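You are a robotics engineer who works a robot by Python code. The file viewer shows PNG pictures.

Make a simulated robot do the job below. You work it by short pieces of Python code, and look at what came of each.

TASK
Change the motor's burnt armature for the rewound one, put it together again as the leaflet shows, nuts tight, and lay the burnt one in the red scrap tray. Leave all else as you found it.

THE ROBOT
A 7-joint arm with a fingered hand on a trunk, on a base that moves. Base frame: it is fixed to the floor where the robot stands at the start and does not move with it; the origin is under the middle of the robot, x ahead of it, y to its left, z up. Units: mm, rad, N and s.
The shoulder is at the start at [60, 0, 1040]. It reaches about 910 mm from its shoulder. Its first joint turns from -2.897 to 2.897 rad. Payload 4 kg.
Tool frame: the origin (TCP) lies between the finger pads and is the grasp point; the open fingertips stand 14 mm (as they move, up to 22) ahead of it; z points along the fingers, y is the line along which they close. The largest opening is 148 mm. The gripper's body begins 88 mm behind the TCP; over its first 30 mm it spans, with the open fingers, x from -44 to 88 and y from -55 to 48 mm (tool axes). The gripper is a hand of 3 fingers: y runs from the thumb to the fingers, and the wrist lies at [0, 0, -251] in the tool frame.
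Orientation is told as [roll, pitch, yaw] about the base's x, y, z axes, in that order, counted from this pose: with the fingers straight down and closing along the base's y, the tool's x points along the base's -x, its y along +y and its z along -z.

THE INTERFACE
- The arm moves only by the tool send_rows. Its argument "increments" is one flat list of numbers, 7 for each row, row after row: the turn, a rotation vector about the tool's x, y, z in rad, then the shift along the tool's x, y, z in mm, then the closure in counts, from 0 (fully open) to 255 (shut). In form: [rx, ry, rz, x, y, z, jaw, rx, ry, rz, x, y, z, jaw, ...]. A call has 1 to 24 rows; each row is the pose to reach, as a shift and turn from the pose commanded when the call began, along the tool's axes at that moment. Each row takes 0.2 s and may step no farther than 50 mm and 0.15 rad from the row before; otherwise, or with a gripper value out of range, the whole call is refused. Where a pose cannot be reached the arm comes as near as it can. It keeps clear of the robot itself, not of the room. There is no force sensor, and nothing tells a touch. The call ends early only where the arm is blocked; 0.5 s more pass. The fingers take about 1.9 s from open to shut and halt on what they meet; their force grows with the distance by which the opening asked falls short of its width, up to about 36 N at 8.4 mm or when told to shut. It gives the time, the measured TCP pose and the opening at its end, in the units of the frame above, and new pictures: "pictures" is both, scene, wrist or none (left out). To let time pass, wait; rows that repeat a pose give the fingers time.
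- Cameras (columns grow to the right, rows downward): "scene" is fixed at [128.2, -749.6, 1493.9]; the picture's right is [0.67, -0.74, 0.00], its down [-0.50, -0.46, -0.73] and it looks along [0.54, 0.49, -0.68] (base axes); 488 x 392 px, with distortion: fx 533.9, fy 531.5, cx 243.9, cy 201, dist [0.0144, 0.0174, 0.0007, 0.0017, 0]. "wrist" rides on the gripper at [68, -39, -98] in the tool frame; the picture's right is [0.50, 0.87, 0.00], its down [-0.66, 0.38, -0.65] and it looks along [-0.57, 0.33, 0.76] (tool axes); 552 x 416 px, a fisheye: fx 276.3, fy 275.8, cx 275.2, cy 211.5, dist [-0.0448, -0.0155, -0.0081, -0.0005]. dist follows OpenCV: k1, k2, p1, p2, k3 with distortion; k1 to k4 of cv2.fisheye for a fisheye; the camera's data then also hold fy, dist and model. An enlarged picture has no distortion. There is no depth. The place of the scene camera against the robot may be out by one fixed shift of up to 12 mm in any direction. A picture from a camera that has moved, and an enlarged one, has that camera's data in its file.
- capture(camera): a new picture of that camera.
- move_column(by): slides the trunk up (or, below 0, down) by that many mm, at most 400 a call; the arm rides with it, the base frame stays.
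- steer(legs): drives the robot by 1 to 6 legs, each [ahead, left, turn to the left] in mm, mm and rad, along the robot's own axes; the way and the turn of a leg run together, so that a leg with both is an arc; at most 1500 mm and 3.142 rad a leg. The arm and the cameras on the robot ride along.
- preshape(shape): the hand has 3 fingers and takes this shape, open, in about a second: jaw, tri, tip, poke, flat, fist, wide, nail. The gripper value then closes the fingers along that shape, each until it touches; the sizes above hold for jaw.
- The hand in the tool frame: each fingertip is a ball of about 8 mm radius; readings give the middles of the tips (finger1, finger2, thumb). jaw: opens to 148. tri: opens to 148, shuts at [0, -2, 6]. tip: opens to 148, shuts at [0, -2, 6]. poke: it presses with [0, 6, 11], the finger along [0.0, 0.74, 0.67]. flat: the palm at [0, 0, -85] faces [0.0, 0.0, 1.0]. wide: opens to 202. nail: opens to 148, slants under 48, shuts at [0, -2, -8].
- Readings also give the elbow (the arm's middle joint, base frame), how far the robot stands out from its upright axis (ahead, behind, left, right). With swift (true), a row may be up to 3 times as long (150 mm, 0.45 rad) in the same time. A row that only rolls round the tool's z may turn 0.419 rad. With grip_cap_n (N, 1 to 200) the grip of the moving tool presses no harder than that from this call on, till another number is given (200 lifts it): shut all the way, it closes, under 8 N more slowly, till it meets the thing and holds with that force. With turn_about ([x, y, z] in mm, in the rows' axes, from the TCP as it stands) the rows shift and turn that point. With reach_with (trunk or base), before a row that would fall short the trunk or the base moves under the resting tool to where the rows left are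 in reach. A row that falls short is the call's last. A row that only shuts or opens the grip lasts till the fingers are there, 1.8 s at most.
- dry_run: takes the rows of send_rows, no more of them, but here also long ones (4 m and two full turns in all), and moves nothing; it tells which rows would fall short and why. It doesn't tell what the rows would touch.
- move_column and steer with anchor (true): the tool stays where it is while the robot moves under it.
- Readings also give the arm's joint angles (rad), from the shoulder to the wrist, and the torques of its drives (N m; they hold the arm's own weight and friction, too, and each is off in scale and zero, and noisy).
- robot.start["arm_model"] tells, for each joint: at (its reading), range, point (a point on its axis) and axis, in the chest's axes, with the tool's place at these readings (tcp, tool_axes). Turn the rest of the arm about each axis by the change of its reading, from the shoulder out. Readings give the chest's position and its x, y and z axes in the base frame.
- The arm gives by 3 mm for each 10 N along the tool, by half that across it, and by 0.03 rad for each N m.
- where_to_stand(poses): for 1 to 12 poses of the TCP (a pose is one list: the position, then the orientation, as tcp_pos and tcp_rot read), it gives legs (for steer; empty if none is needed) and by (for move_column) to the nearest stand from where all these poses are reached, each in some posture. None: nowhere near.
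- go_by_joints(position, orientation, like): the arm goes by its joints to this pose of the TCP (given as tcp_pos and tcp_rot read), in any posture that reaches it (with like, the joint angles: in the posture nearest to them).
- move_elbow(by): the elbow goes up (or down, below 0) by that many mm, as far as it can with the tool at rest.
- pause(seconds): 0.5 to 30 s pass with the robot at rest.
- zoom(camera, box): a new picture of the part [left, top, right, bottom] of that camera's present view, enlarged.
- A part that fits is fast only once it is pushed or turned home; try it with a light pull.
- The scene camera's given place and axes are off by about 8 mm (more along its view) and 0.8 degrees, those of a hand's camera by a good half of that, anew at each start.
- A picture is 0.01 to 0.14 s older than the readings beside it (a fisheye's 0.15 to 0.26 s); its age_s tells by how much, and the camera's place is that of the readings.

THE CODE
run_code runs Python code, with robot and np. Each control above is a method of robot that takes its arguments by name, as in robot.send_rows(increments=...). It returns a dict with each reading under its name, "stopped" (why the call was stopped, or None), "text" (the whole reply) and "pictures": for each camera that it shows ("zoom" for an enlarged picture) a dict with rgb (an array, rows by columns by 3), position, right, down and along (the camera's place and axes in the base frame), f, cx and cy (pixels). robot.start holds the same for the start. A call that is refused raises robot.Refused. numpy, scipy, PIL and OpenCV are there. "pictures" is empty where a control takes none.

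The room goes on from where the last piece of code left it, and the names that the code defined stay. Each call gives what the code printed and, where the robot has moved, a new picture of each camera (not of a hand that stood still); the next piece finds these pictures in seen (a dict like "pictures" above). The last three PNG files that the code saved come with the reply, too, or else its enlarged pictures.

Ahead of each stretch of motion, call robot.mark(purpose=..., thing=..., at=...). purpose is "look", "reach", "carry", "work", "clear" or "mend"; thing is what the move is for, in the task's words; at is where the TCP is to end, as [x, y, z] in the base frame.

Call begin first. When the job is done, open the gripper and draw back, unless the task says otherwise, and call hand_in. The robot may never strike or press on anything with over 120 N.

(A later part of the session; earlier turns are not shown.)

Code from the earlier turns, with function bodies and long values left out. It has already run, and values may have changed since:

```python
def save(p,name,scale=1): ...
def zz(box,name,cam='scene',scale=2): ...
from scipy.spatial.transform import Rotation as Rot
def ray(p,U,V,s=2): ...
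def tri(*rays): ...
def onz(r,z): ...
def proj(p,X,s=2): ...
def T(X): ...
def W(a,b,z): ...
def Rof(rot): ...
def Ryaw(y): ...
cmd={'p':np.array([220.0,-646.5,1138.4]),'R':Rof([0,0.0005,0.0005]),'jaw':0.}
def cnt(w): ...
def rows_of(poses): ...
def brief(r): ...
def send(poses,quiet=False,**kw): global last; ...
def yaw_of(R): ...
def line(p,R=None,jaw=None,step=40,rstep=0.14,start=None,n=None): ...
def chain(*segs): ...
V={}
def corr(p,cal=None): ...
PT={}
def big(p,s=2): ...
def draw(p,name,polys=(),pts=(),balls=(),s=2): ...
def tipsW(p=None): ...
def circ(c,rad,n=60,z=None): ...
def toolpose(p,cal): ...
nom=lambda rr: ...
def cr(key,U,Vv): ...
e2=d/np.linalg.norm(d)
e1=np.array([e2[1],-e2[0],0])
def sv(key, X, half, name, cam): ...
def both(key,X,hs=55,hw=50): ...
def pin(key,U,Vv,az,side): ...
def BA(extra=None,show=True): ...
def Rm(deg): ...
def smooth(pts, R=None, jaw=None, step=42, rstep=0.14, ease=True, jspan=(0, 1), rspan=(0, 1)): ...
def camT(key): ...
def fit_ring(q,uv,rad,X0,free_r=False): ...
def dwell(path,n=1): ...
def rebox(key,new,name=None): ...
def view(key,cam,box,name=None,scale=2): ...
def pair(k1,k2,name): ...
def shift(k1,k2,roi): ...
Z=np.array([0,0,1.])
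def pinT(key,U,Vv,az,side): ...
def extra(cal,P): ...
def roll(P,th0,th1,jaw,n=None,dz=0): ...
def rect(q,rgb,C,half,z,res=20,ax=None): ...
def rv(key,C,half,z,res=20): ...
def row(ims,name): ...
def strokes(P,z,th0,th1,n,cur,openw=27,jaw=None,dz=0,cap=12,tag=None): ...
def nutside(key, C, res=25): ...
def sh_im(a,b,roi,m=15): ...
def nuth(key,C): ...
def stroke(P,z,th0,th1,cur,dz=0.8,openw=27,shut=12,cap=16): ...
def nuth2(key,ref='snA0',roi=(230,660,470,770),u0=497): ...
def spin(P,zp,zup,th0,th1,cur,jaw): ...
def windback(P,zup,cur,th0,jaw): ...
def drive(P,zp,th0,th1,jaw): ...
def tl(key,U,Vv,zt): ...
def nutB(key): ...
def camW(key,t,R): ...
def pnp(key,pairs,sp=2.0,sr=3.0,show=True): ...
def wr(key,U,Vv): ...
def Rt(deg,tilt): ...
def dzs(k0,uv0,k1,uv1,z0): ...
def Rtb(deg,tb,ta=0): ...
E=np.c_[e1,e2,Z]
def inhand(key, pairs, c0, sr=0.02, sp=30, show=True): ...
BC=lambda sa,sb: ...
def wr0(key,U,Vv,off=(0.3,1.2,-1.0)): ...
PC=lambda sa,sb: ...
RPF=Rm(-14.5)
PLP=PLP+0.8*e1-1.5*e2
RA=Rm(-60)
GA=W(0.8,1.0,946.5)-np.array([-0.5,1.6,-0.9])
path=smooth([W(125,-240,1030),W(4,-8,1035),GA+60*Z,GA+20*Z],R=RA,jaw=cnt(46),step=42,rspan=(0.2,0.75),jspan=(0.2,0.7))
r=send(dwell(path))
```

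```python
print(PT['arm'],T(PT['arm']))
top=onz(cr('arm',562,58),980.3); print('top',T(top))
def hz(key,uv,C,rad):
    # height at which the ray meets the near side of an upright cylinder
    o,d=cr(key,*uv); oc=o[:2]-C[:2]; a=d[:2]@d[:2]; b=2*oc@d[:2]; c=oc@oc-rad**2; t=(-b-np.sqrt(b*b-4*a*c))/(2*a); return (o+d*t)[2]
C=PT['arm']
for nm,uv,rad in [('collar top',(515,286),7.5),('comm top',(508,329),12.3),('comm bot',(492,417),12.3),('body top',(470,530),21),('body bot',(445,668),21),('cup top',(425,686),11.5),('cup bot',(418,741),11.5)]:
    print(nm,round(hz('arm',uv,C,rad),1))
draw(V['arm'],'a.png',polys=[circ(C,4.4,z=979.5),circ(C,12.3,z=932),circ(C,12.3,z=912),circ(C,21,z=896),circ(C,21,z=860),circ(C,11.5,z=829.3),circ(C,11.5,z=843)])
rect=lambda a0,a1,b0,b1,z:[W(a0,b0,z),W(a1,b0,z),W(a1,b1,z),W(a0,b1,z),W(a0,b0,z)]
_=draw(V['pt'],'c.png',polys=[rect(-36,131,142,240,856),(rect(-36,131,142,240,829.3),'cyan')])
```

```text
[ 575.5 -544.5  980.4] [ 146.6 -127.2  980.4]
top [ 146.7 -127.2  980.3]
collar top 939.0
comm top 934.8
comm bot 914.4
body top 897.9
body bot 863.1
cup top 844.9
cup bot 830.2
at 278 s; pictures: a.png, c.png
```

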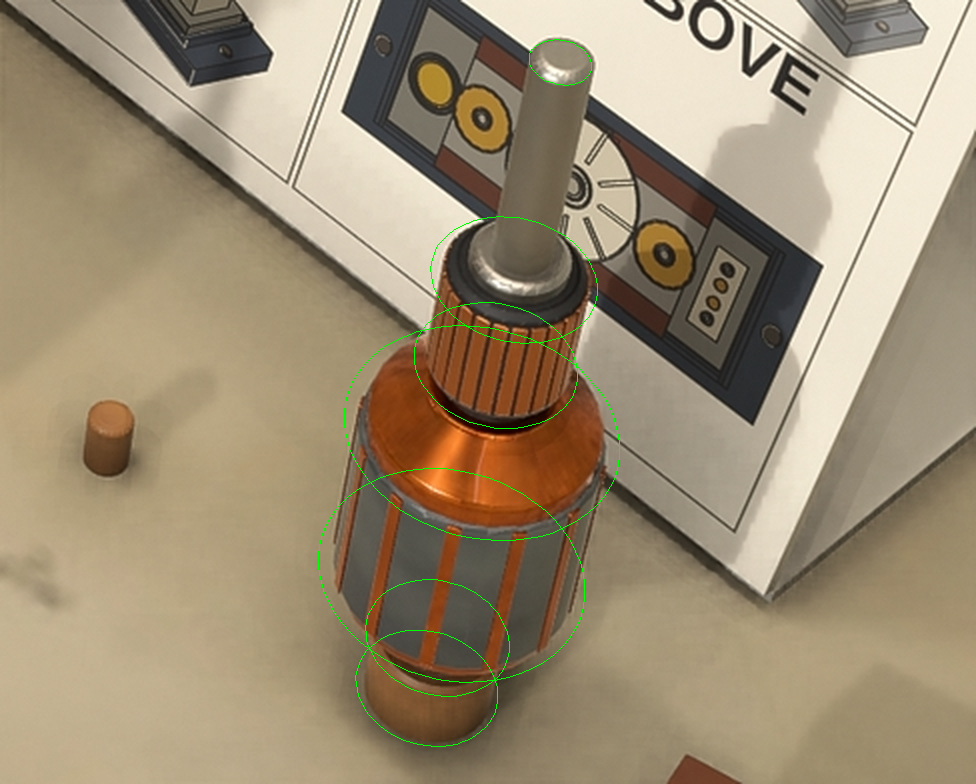

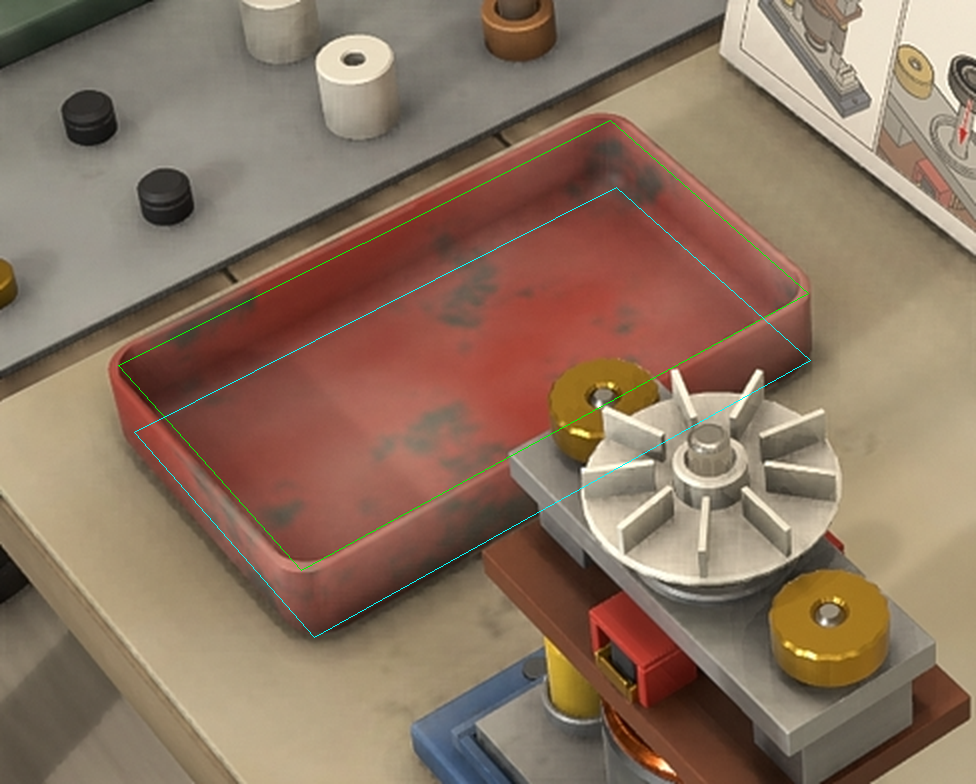

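```python
tb=lambda v:np.round(E.T@cmd['R']@np.array(v),1)
t,R=pnp('wl1',[(W(0.7,-40.0,976.5),(735,1035)),(W(0.4,41.5,976.9),(314,497)),(W(0.8,1.0,996.4),(562,957))])
print('shaft top',tb(tl('wl1',562,957,t[2]-996.4)),'collar',tb(tl('wl1',573,692,t[2]-954.4)),'comm',tb(tl('wl1',575,677,t[2]-949.6)))
# fingers' middle by the same camera
a=tl('wl1',405,622,4);b=tl('wl1',762,620,4); print(a,b,tb((a+b)/2))
RAx=Rm(-60)
def layR(phi,psi): # hand leaned phi from upright toward the table's front, the whole turned by psi about the vertical
    return Rot.from_rotvec(Z*np.radians(psi)).as_matrix()@Rot.from_rotvec(-e2*np.radians(phi)).as_matrix()@RAx
for psi in (12,-12,0):
    R=layR(60,psi); d=R[:,2]; tipp=W(47.5+72*np.cos(np.radians(psi)),191.5+72*np.sin(np.radians(psi)),836)
    P=tipp-d*99.6
    keep=dict(cmd)
    ps=[(cmd['p']+130*Z,RAx,200),(tipp+np.array([0,0,160]),layR(0,psi),200),(tipp-layR(30,psi)[:,2]*99.6+30*Z,layR(30,psi),200),(P,R,200),(P-d*60+30*Z,R,200)]
    print(psi,np.round(T(P),1),np.round(E.T@d,2),robot.dry_run(increments=rows_of(ps))['text'])
```

```text
wl1 true-cmd [-0.5 -0.1 -2.7] rot [1.5 0.4 5.4] sd [0.2 0.2 0.3] res [1.1 1.7 1.1]
shaft top [-0.4  1.6 31.7] collar [  0.4   2.7 -10.3] comm [  0.    1.8 -15.1]
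[  4.2 -23.9   4. ] [23.3  9.3  4. ] [ 8.3 13.2 -4. ]
12 [ 33.6 188.5 885.8] [ 0.8  0.2 -0.5] would fall short: row 4, 5 (row 4: joint 2, 4, 5, 7 at its end (1 is at the shoulder); short by 12.0 mm and 0.07 rad; the last pose is in reach with the trunk moved by -250.0 mm; with reach_with the robot looks for a place from which the rows are in reach)
fingertips at the last pose, as now bent (base frame): [[486.0, -214.0, 968.0], [464.0, -242.0, 928.0], [462.0, -188.0, 928.0]]
-12 [ 33.6 194.5 885.8] [ 0.8 -0.2 -0.5] would fall short: row 4, 5 (row 4: joint 2, 7 at its end (1 is at the shoulder); short by 57.0 mm and 0.401 rad; another posture of the arm reaches the last pose; with reach_with the robot looks for a place from which the rows are in reach)
fingertips at the last pose, as now bent (base frame): [[489.0, -195.0, 968.0], [458.0, -212.0, 928.0], [478.0, -162.0, 928.0]]
0 [ 33.2 191.5 885.8] [ 0.9  0.  -0.5] would fall short: row 4, 5 (row 4: joint 2, 7 at its end (1 is at the shoulder); short by 34.0 mm and 0.244 rad; the last pose is in reach with the trunk moved by -200.0 mm; with reach_with the robot looks for a place from which the rows are in reach)
fingertips at the last pose, as now bent (base frame): [[487.0, -204.0, 968.0], [459.0, -228.0, 928.0], [468.0, -174.0, 928.0]]
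at 278 s; pictures: scene, wrist
```

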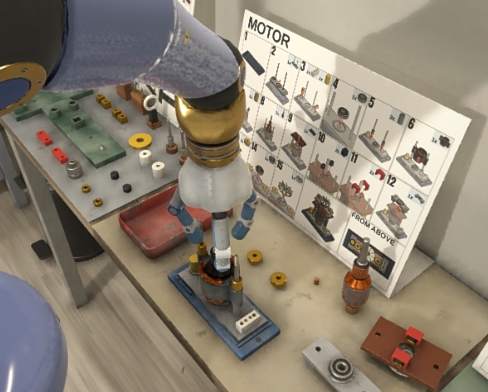

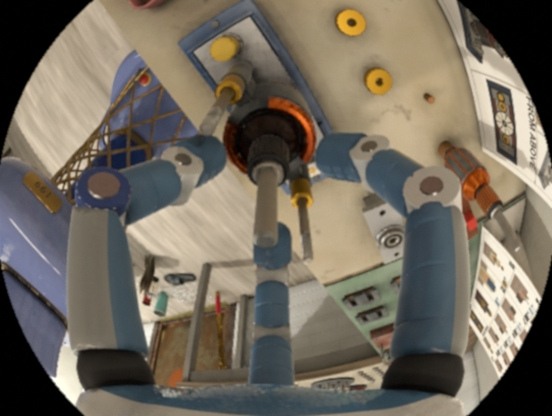

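```python
def lay(phi,psi,el,th=-60,tip=None):
    # hand leaned phi, armature at elevation el with its tip on the tray floor
    R=Rot.from_rotvec(Z*np.radians(psi)).as_matrix()@Rot.from_rotvec(-e2*np.radians(phi)).as_matrix()@Rm(th)
    u=np.cos(np.radians(psi))*e1+np.sin(np.radians(psi))*e2
    tipp=W(47.5,191.5,832)+73*u if tip is None else tip
    e=np.radians(el); h=max(4.0*np.cos(e),19.3*np.cos(e)-32*np.sin(e),7.5*np.cos(e)-16*np.sin(e))
    G=tipp+h*Z+93.5*(-u*np.cos(e)+Z*np.sin(e))
    return G-6*R[:,2],R
for phi in (45,52):
  for psi in (0,12,22):
    ps=[(cmd['p']+130*Z,RAx,200)]
    P,R=lay(0,psi,90); ps.append((P+60*Z-30*e1,R,200))
    for ph,el in [(25,65),(phi,90-phi),(phi,20)]:
        P,R=lay(ph,psi,el); ps.append((P,R,200))
    ps.append((P-R[:,2]*20+60*Z,R,200))
    print(phi,psi,np.round(T(P),1),robot.dry_run(increments=rows_of(ps))['text'].split('\n')[0][:200])
```

```text
45 0 [ 28.4 191.5 875.4] would fall short: row 5, 6 (row 5: joint 2, 7 at its end (1 is at the shoulder); short by 35.0 mm and 0.0 rad; another posture of the arm reaches the last pose; with reach_with the robot looks for a p
45 12 [ 28.8 187.5 875.4] would fall short: row 6 (row 6: joint 4, 7 at its end (1 is at the shoulder); short by 19.0 mm and 0.0 rad; the last pose is in reach with the trunk moved by -100.0 mm; with reach_with the robot looks
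45 22 [ 29.8 184.3 875.4] would fall short: row 6 (row 6: joint 4 at its end (1 is at the shoulder); short by 38.0 mm and 0.0 rad; the last pose is in reach with the trunk moved by -100.0 mm; with reach_with the robot looks fo
52 0 [ 27.9 191.5 874.9] would fall short: row 4, 5, 6 (row 4: joint 2, 7 at its end (1 is at the shoulder); short by 12.0 mm and 0.122 rad; another posture of the arm reaches the last pose; with reach_with the robot looks fo
52 12 [ 28.3 187.4 874.9] would fall short: row 6 (row 6: joint 2, 4, 7 at its end (1 is at the shoulder); short by 54.0 mm and 0.0 rad; the last pose is in reach with the trunk moved by -200.0 mm; with reach_with the robot lo
52 22 [ 29.3 184.2 874.9] would fall short: row 5, 6 (row 5: joint 2, 4, 5 at its end (1 is at the shoulder); short by 9.0 mm and 0.0 rad; the last pose is in reach with the trunk moved by -200.0 mm; with reach_with the robot
at 278 s; pictures: scene, wrist
```

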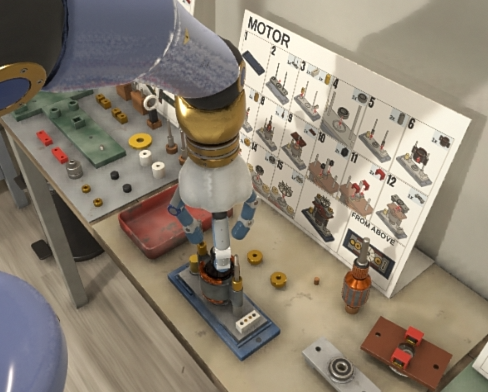

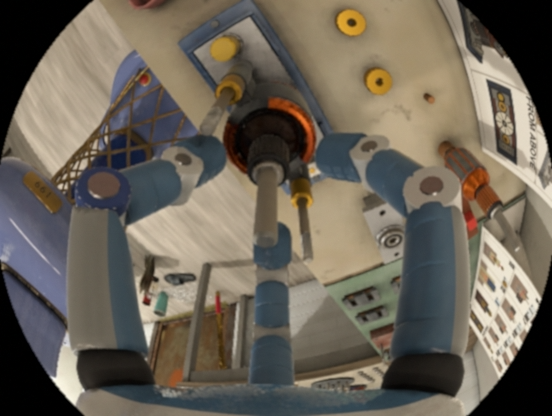

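```python
GA=cmd['p']-0.5*e1+1.9*e2; GA[2]=946.8
robot.mark(purpose='reach',thing='burnt armature',at=[float(x) for x in GA])
r=send([(GA+7*Z,RA,cnt(38)),(GA,RA,cnt(30)),(GA,RA,cnt(28)),(GA,RA,0+cnt(0))],grip_cap_n=14)
print(np.linalg.norm(np.array(r['fingertips'])[:,:2],axis=1))
rebox('wl1','wl2','c.png')
robot.mark(purpose='carry',thing='burnt armature',at=[float(x) for x in GA+100*Z])
r=send([(GA+dz*Z,RA,255) for dz in (2,5,10,16)])
print(np.linalg.norm(np.array(r['fingertips'])[:,:2],axis=1))
rebox('sl1','sl3','a.png'); rebox('wl1','wl3','b.png')
print(shift('sl1','sl3',(595,350,650,420)),shift('sl1','sl3',(340,560,520,740)))
```

```text
t 280.0 stop None tcp [453.8, -392.4, 944.8] rot [-0.002, -0.002, -2.782] w 18.8 
 tips [[12.9, 6.6, 5.2], [-16.9, 10.7, 5.3], [0.8, -13.7, 4.7]] 
 q [-2.019, -0.705, -2.019, 2.133, -0.867, 0.871, 1.747] tau [-0.53, 15.3, 3.04, -2.96, -0.13, -0.03, 0.1] elbow [215.1, -503.8, 1387.7] 
 cmd [ 454.  -393.   946.8] err [-0.2  0.6 -2. ]
[14.5 20.  13.7]
t 281.3 stop None tcp [452.9, -392.7, 961.5] rot [-0.001, -0.001, -2.791] w 17.1 
 tips [[11.9, 6.4, 4.7], [-17.2, 9.8, 6.4], [0.0, -13.0, 4.8]] 
 q [-1.986, -0.677, -1.976, 2.126, -0.822, 0.901, 1.724] tau [0.67, 15.47, 3.5, -3.44, -0.01, 0.09, 0.04] elbow [205.5, -500.7, 1394.6] 
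 cmd [ 454.  -393.   962.8] err [-1.1  0.3 -1.3]
[13.5 19.8 13. ]
(-0.76, -0.34, 0.754) (0.02, -0.11, 0.963)
at 281 s; pictures: scene, wrist, c.png, a.png, b.png
```

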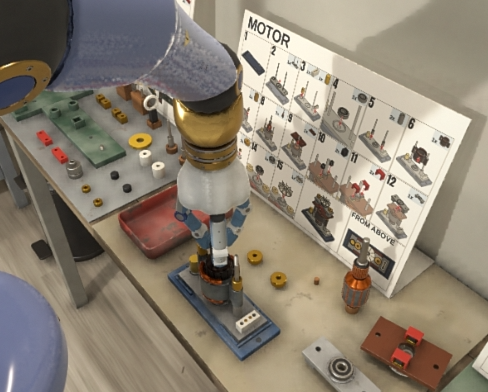

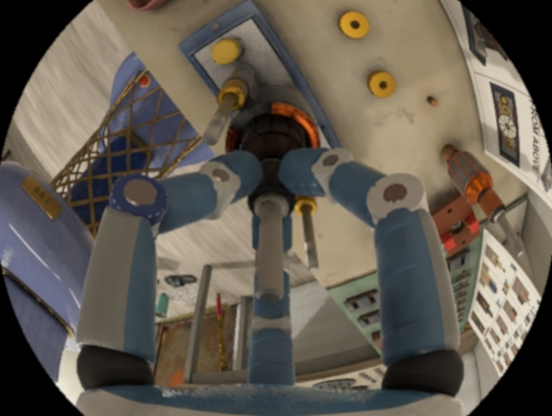

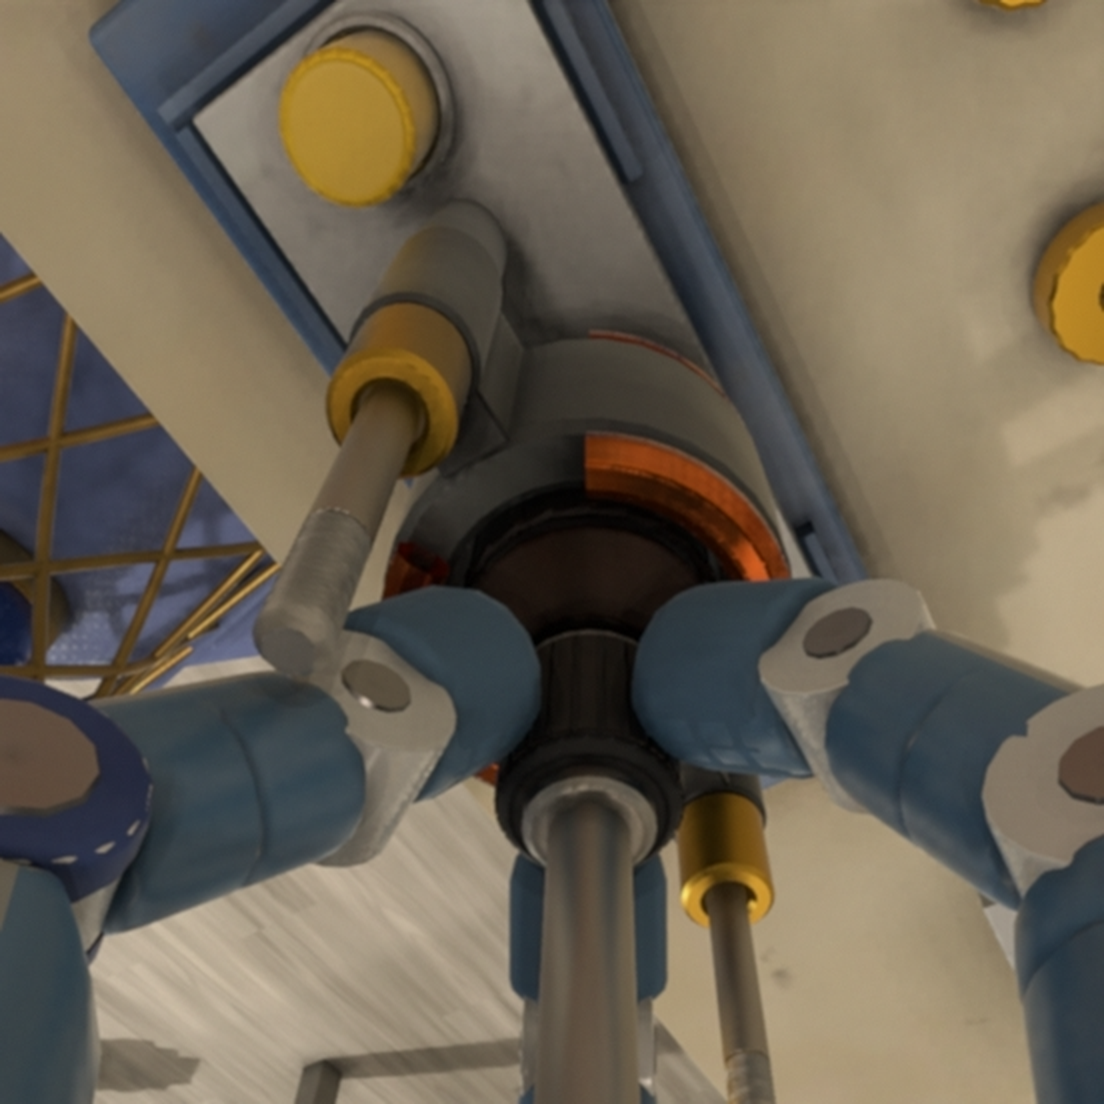

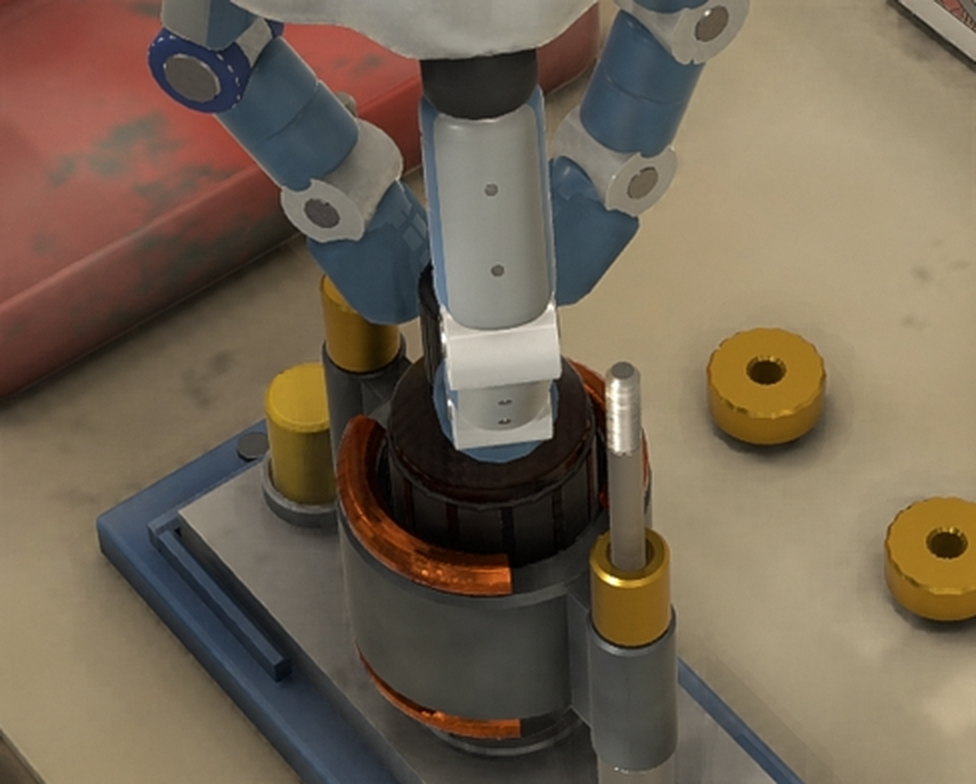

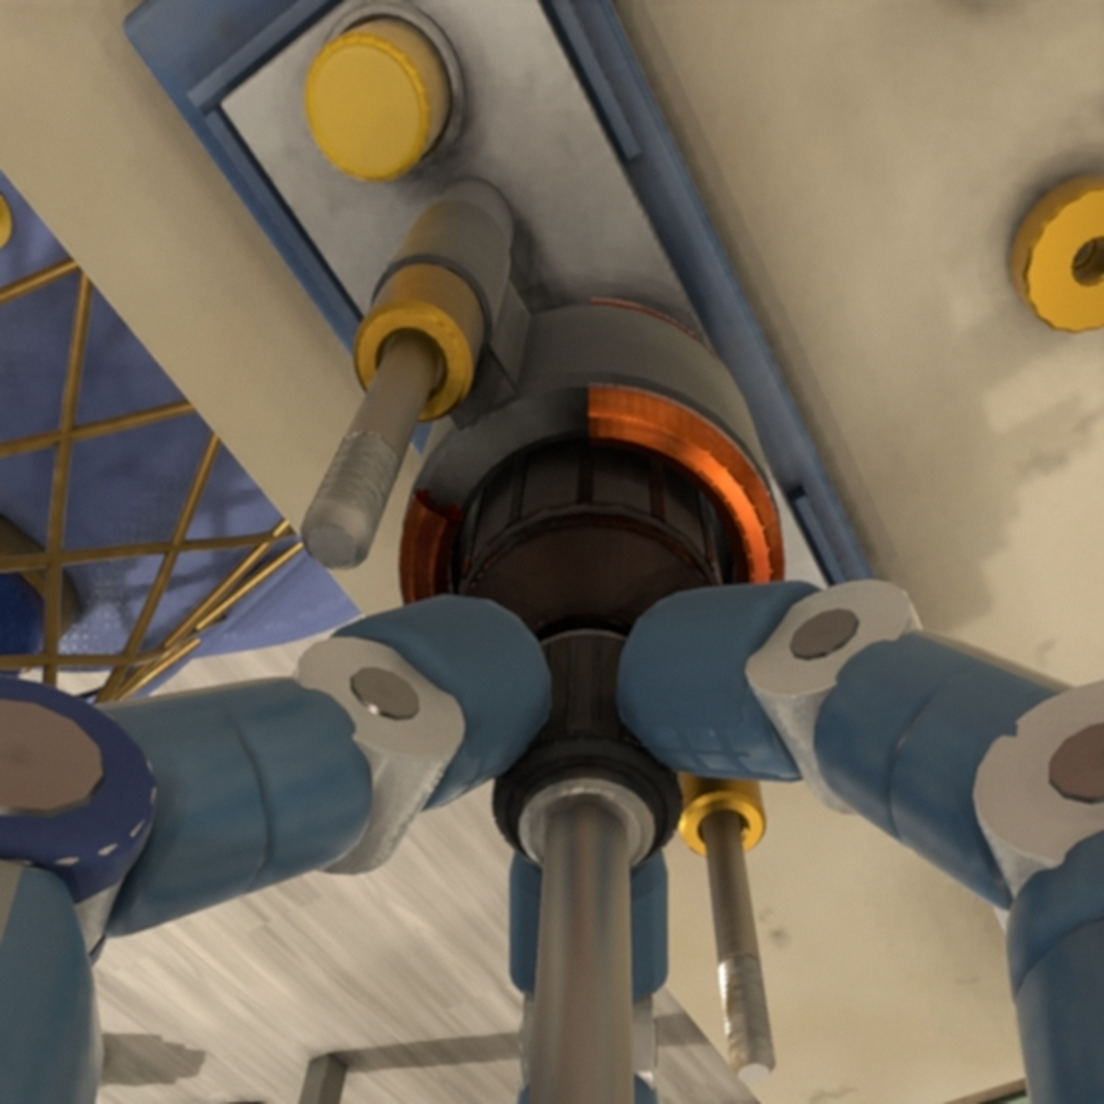

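```python
q=camT('wl2')
for key,uv in [('wl2',[(522,815),(657,815),(590,777),(545,862),(635,862)]),('wl3',[(519,817),(654,817),(587,779),(542,864),(632,864)])]:
    print(key,fit_ring(camT(key),uv[:3],7.5,np.array([0,0,-9.])))
    print(tl(key,(uv[0][0]+uv[1][0])/2,uv[0][1]+4,-9.4), tl(key,uv[0][0],uv[0][1],-9.4)-tl(key,uv[1][0],uv[1][1],-9.4))
print(np.linalg.norm(tl('wl1',511,692,11)-tl('wl1',635,692,11)))
view('wl4','wrist',[200,130,345,330],'b.png')
sv('sl4',W(0,0,930),40,'a.png','scene')
```

```text
wl2 (array([ -0.2,   1.5, -11.8]), array([0., 0., 0.]))
[-0.3  1.4 -9.4] [ -7.2 -12.6   0. ]
wl3 (array([ -0.5,   1.3, -11.9]), array([ 0.,  0., -0.]))
[-0.7  1.3 -9.4] [ -7.2 -12.6   0. ]
14.9436776204524
at 281 s; pictures: b.png, a.png
```

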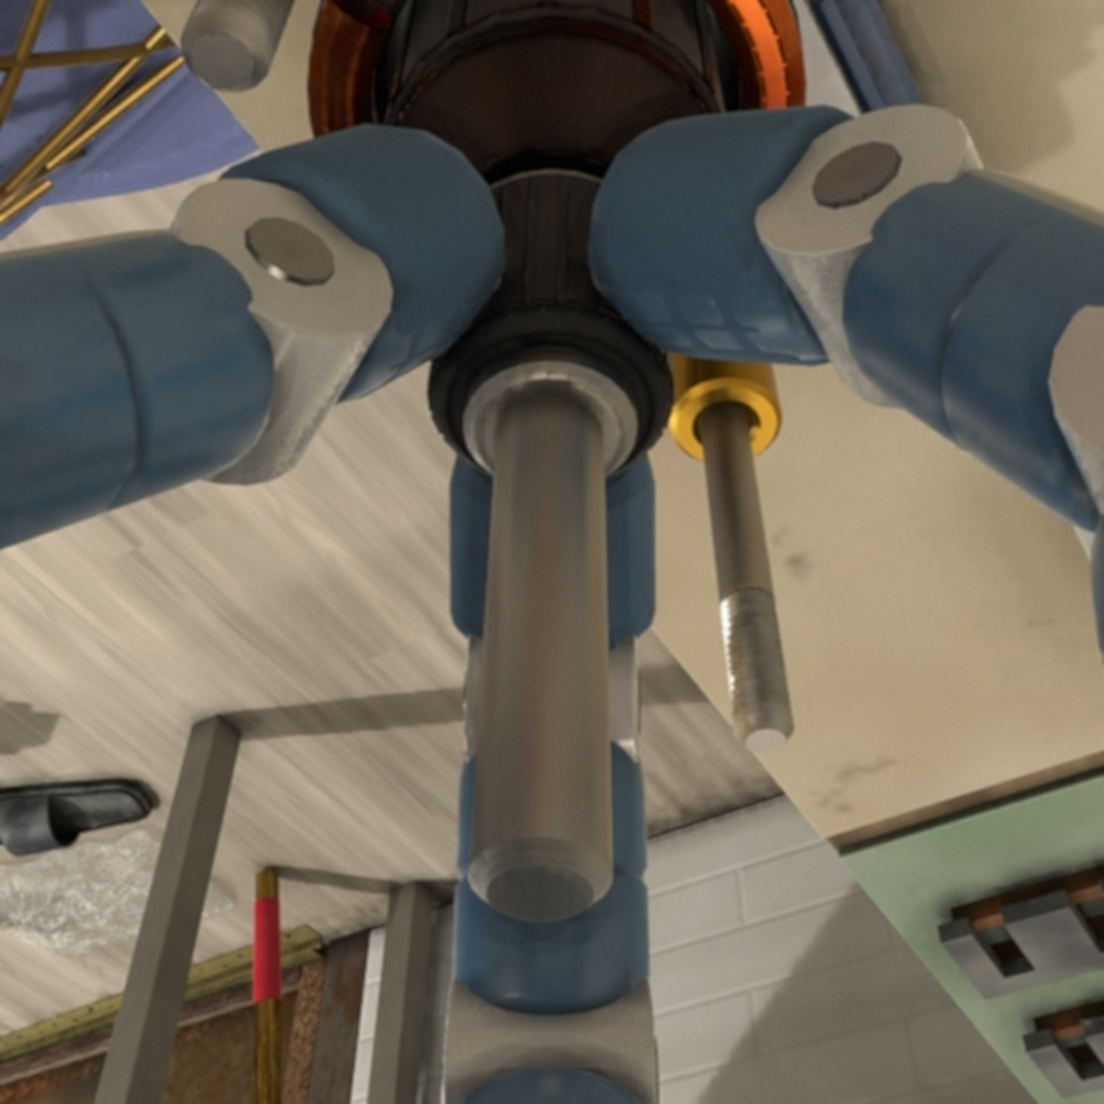

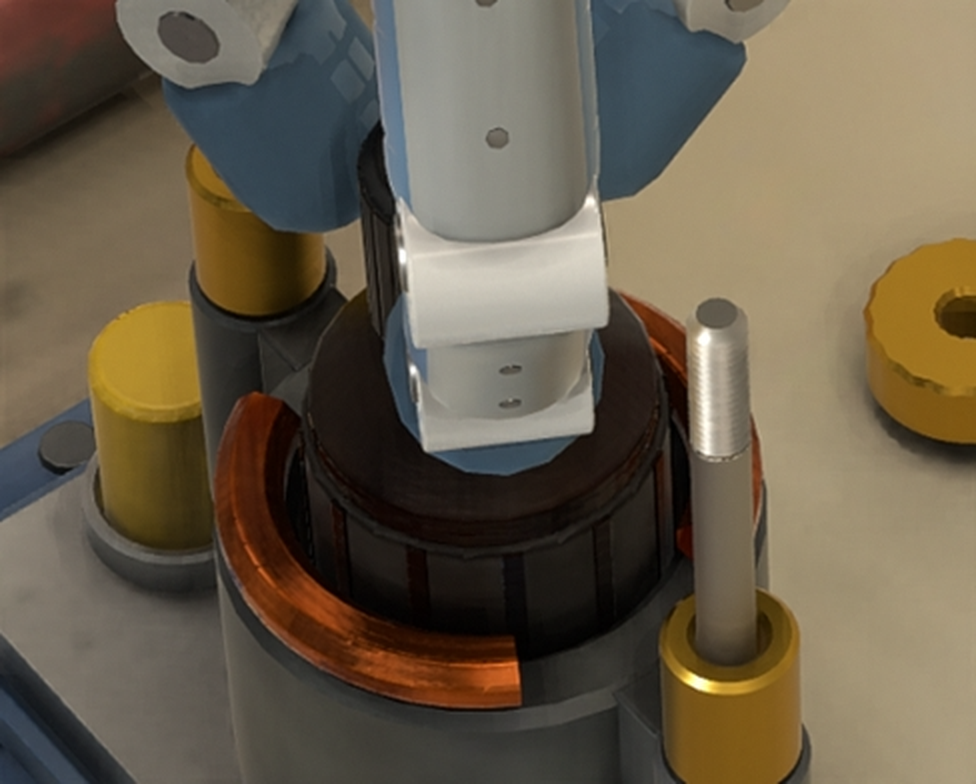

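```python
PHI,PSI=42,14
PL1,RL=lay(PHI,PSI,90-PHI)
PL2,_=lay(PHI,PSI,20)
robot.mark(purpose='carry',thing='burnt armature',at=[float(x) for x in PL2])
path=[(GA+dz*Z,RA,255) for dz in (28,46,68)]
keep=dict(cmd); cmd['p']=path[-1][0]
path+=smooth([GA+150*Z,W(50,170,1050),PL1+55*Z,PL1+8*Z],R=RL,step=36,rspan=(0.25,0.85))
cmd.update(keep)
for p,R,j in path: print(np.round(T(p)),'tip',np.round(T(p+100*R[:,2])))
print(len(path),robot.dry_run(increments=rows_of((path+[(PL2,RL,255)])[:24]))['text'])
```

```text
[  1.   1. 975.] tip [  1.   1. 875.]
[  1.   1. 993.] tip [  1.   1. 893.]
[   1.    1. 1015.] tip [  1.   1. 915.]
[   1.    1. 1031.] tip [  1.   1. 931.]
[   1.    1. 1065.] tip [  1.   1. 965.]
[   5.   14. 1091.] tip [  5.  14. 991.]
[  14.   45. 1085.] tip [ 21.  46. 985.]
[  23.   76. 1076.] tip [ 39.  78. 977.]
[  32.  107. 1068.] tip [ 57. 111. 971.]
[  41.  138. 1059.] tip [ 75. 144. 965.]
[  49.  166. 1045.] tip [ 91. 175. 955.]
[  52.  179. 1015.] tip [102. 190. 929.]
[ 53. 188. 983.] tip [111. 201. 902.]
[ 54. 193. 950.] tip [118. 209. 875.]
[ 54. 193. 928.] tip [119. 209. 853.]
[ 54. 193. 917.] tip [119. 209. 842.]
16 every row is in reach
fingertips at the last pose, as now bent (base frame): [[526.0, -212.0, 879.0], [511.0, -231.0, 863.0], [511.0, -203.0, 866.0]]
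at 281 s; pictures: scene, wrist
```

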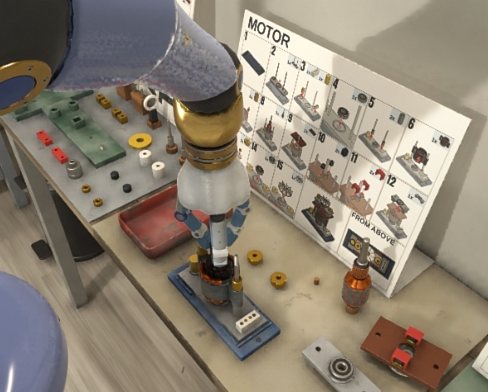

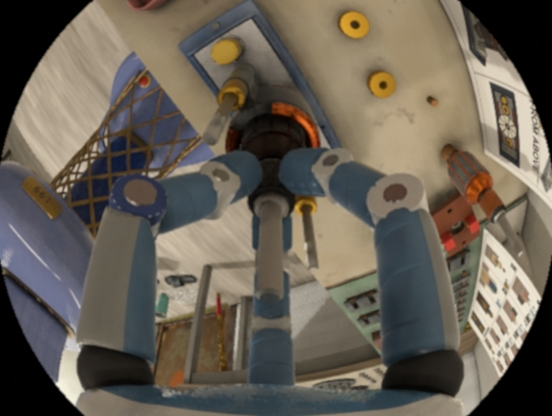

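```python
r=send(path[:5])
sv('sm1',W(0,0,975),90,'a.png','scene'); rebox('wl1','wm1','b.png')
```

```text
t 282.8 stop None tcp [455.1, -392.8, 1063.6] rot [-0.001, -0.001, -2.791] w 17.3 
 tips [[11.9, 6.4, 4.7], [-16.5, 9.1, 6.0], [0.0, -13.0, 4.8]] 
 q [-1.794, -0.555, -1.71, 2.004, -0.613, 1.134, 1.571] tau [-0.73, 11.95, 3.31, -4.66, 0.0, 0.09, 0.01] elbow [162.6, -482.8, 1422.4] 
 cmd [ 454.  -393.  1064.8] err [ 1.1  0.2 -1.2]
at 283 s; pictures: scene, wrist, a.png, b.png
```

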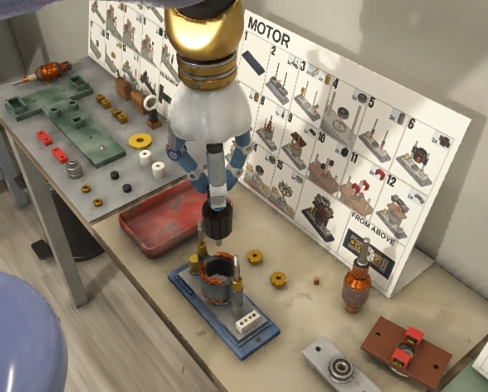

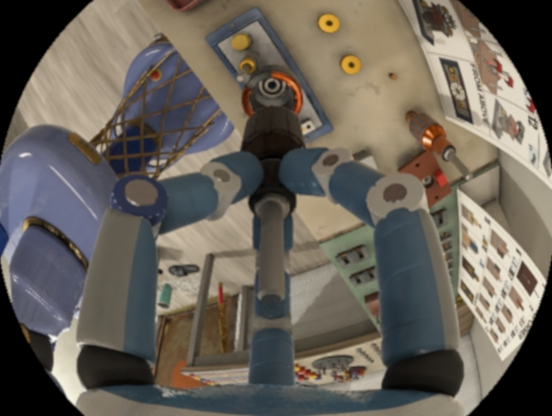

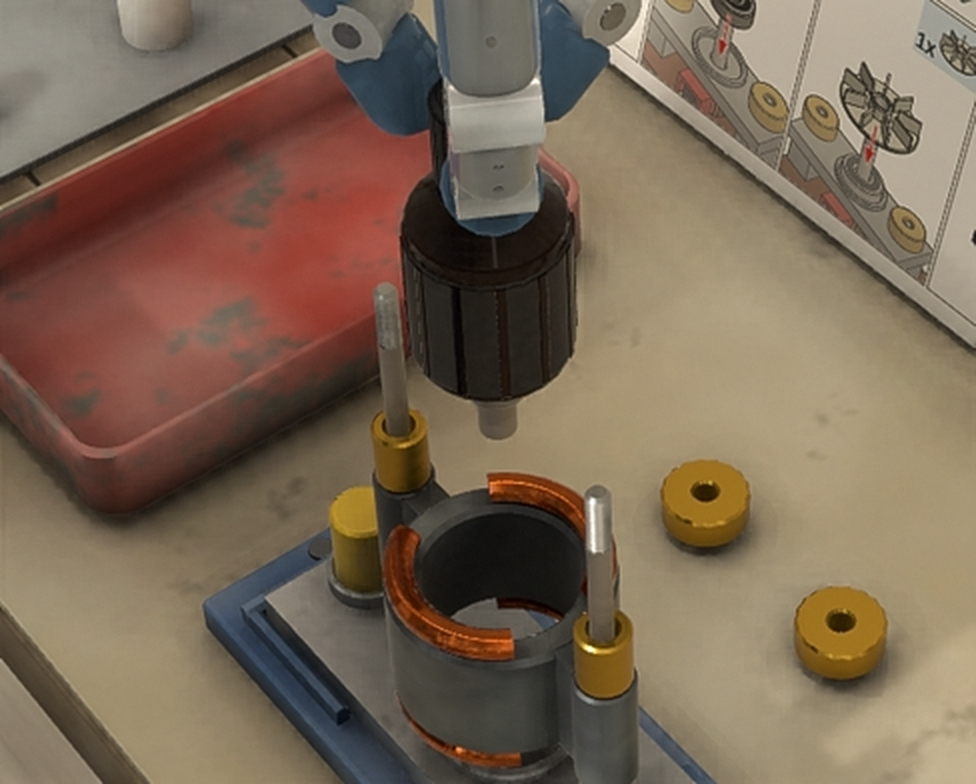

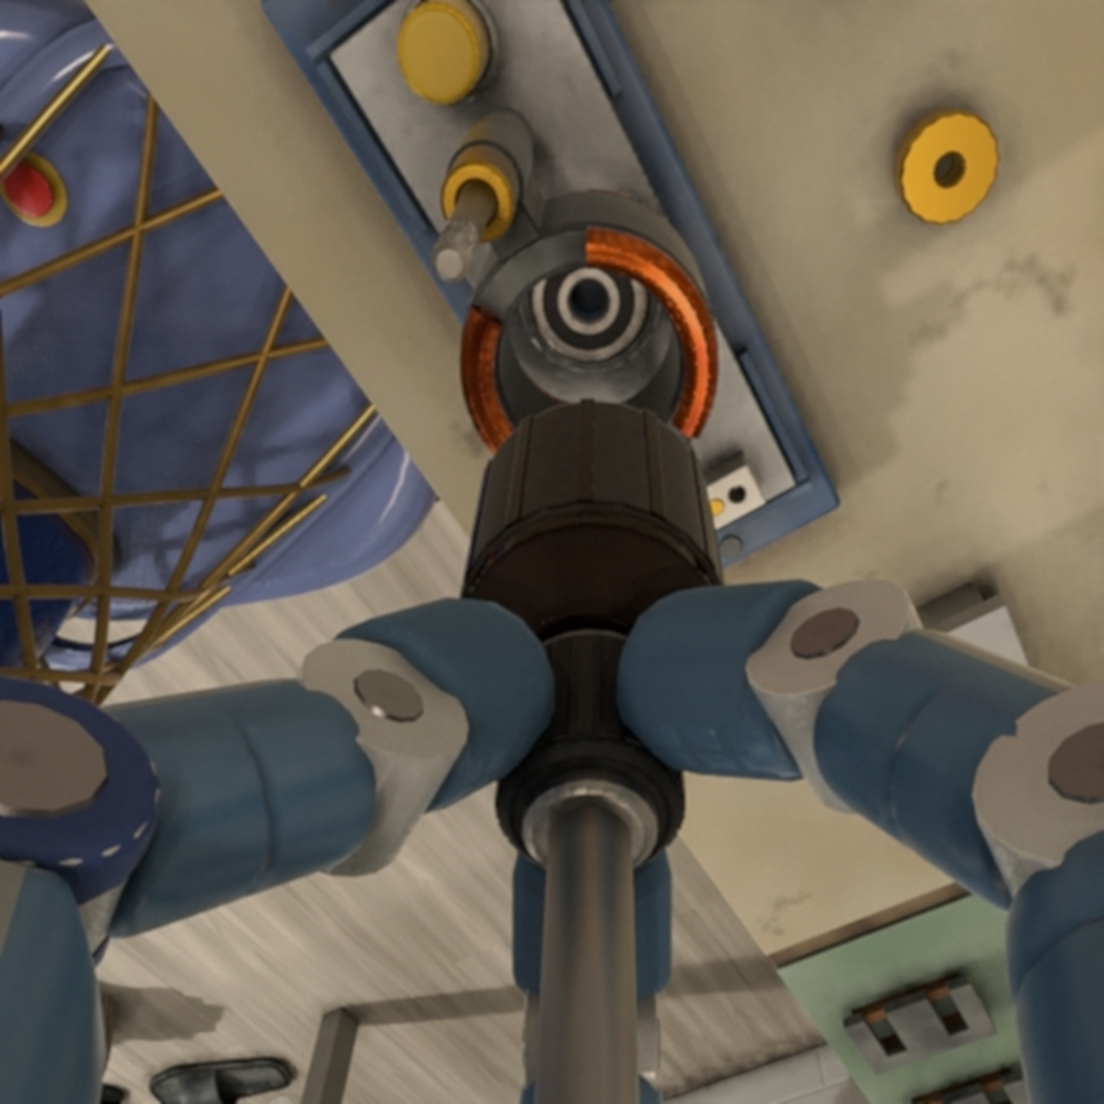

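```python
C=W(0.6,0.9,0)
print('tip z',hz('sm1',(499,439),C,4.0),'body bottom',hz('sm1',(498,401),C,19.3),'collar',hz('sm1',(499,407),C,7.3))
print('bore',fit_ring(corr(V['sm1']),[(418,570),(497,501),(440,530),(560,517),(530,637)],22,W(0,0,915)))
for z in (912,915): 
    P_=np.array([onz(cr('sm1',*uv),z) for uv in [(418,570),(497,501),(440,530),(560,517),(530,637)]]); print(z,np.round(np.linalg.norm(P_[:,:2]-C[:2],axis=1),1))
r=send(path[5:])
sv('sm2',W(60,190,870),90,'a.png','scene'); view('wm2','wrist',[120,20,430,330],'b.png')
```

```text
tip z 962.5002236740504 body bottom 992.0060972381884 collar 976.9244411834748
bore (array([ 460.6, -387.8,  900.4]), array([-0. ,  0.8, -0.4, -0.5,  0.1]))
912 [20.1 21.6 19.6 21.5 22.7]
915 [20.  19.  17.9 19.7 25. ]
t 285.6 stop None tcp [538.9, -212.1, 916.6] rot [0.425, 0.615, -2.408] w 17.2 
 tips [[11.9, 6.4, 4.7], [-17.3, 9.6, 4.8], [0.0, -13.0, 4.8]] 
 q [-2.384, -1.105, -1.943, 2.419, -2.354, 1.094, 2.979] tau [0.47, 16.96, 4.49, -1.12, -0.81, 0.48, 0.13] elbow [331.3, -493.1, 1279.1] 
 cmd [ 538.5 -213.1  916.6] err [ 0.4  1.  -0. ]
at 286 s; pictures: scene, wrist, a.png, b.png
```

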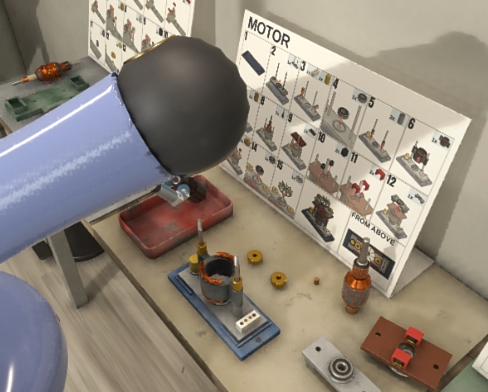

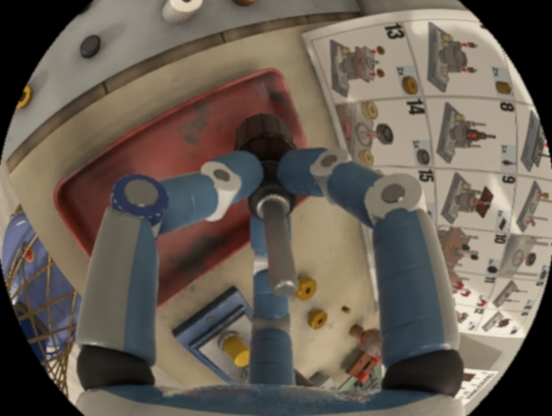

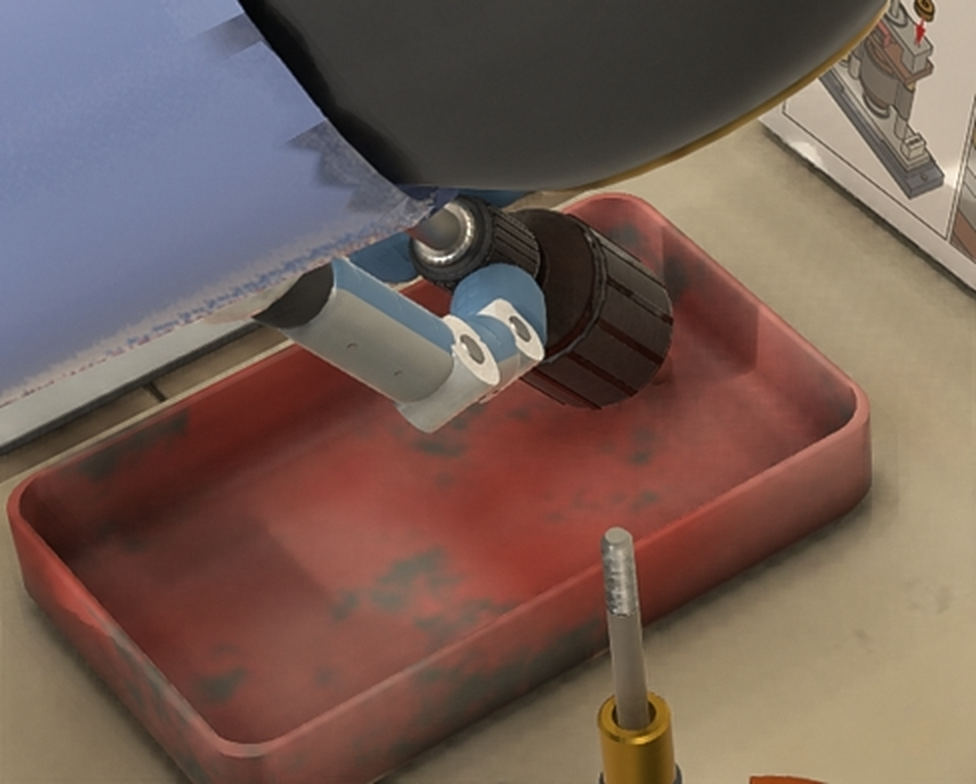

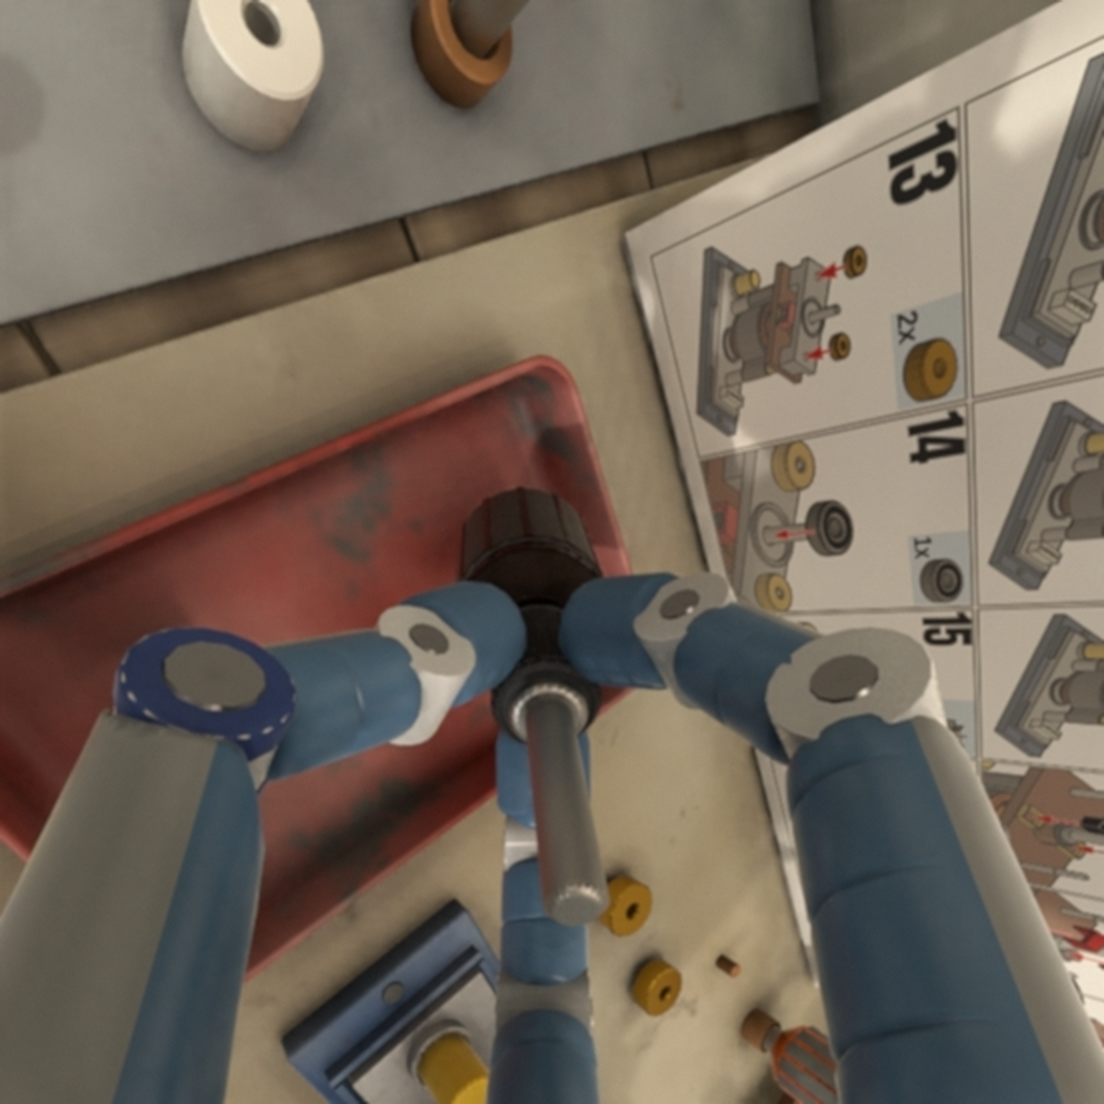

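```python
c=tl('wm2',547,709,-7.5); t_=tl('wm2',578,905,-49.0); d=(c-t_)/np.linalg.norm(c-t_); print(c,t_,d,np.degrees(np.arccos(d[2])))
c0=tl('wl4',551,418,-7.5); t0=tl('wl4',540,890,-49.5); print('before',c0,t0)
d=d-( (c0-t0)/np.linalg.norm(c0-t0)-np.array([0,0,1.]) ); d/=np.linalg.norm(d)
tipw=cmd['p']+np.array([0.4,1,-0.8])+cmd['R']@(c+d*108); print('tip',np.round(T(tipw),1),'elev',np.degrees(np.arcsin(-(cmd['R']@d)[2])))
cw=cmd['p']+np.array([0.4,1,-0.8])+cmd['R']@c
for s in (41,76): pass
dw=cmd['R']@d; aa=np.cross(dw,Z); aa/=np.linalg.norm(aa); bb=np.cross(dw,aa); tt=np.linspace(0,2*np.pi,40)
ring=lambda s,rad:cw+dw*s+rad*(np.outer(np.cos(tt),aa)+np.outer(np.sin(tt),bb))
_=draw(V['sm2'],'a.png',polys=[ring(0,7.5),ring(42,19.3),ring(77,19.3),ring(108,4.4)])
```

```text
[-1.1  1.9 -7.5] [  0.1   6.7 -49. ] [-0.  -0.1  1. ] 6.688322336413502
before [-2.2  2.3 -7.5] [ -6.8   4.5 -49.5]
tip [108.  203.5 831.4] elev 56.39998759476407
at 286 s; pictures: a.png
```

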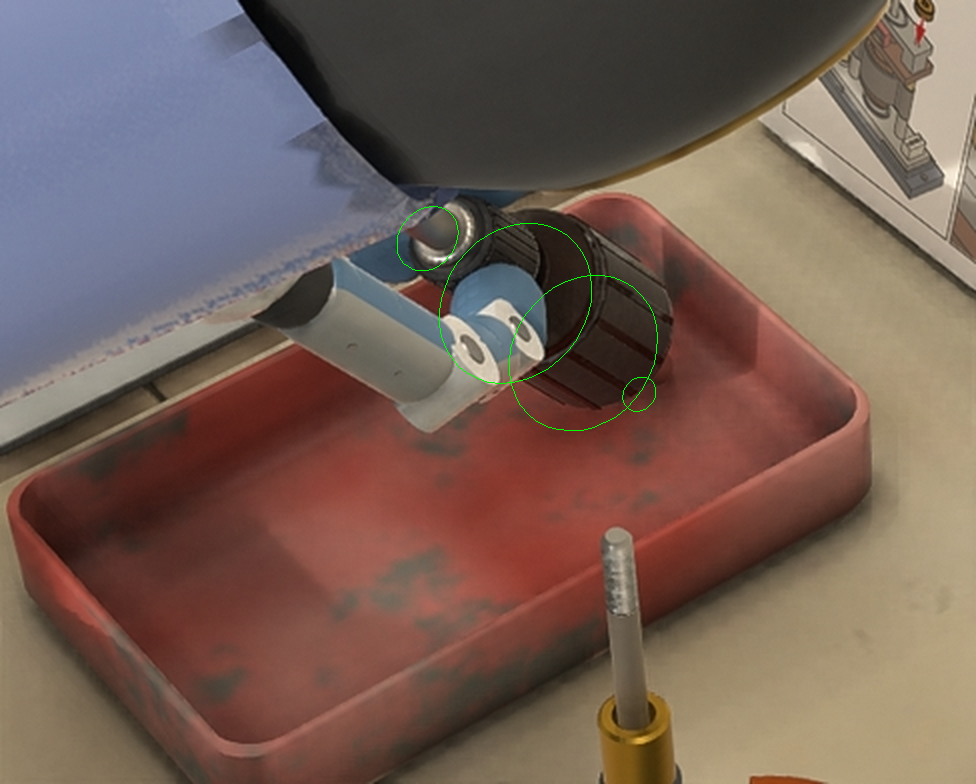

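```python
tipT=W(116,206.5,831.5)
path=[(lay(PHI,PSI,el,tip=tipT)[0],RL,255) for el in (53,46,39,32,26,21)]
for p,_,_ in path: print(np.round(T(p),1))
d_=robot.dry_run(increments=rows_of(path))['text']; print(d_)
if d_.startswith('every'):
    r=send(dwell(path),grip_cap_n=7)
    rebox('sm2','sm3','a.png'); rebox('wm2','wm3','b.png')
```

```text
[ 57.5 191.9 913. ]
[ 49.1 189.8 906. ]
[ 41.6 187.9 897.9]
[ 35.2 186.3 888.9]
[ 30.6 185.2 880.5]
[ 27.4 184.4 876. ]
every row is in reach
fingertips at the last pose, as now bent (base frame): [[524.0, -214.0, 880.0], [508.0, -232.0, 864.0], [508.0, -205.0, 866.0]]
t 287.2 stop None tcp [511.7, -217.4, 877.0] rot [0.429, 0.627, -2.405] w 18.2 
 tips [[12.6, 6.8, 4.8], [-18.8, 9.8, 5.4], [0.5, -14.1, 5.0]] 
 q [-2.382, -1.271, -2.023, 2.487, -2.536, 1.239, 3.019] tau [-0.46, 15.46, 3.05, -0.29, -0.24, 0.33, 0.1] elbow [343.9, -511.6, 1222.7] 
 cmd [ 511.1 -217.1  876. ] err [ 0.6 -0.3  1. ]
at 287 s; pictures: scene, wrist, a.png, b.png
```

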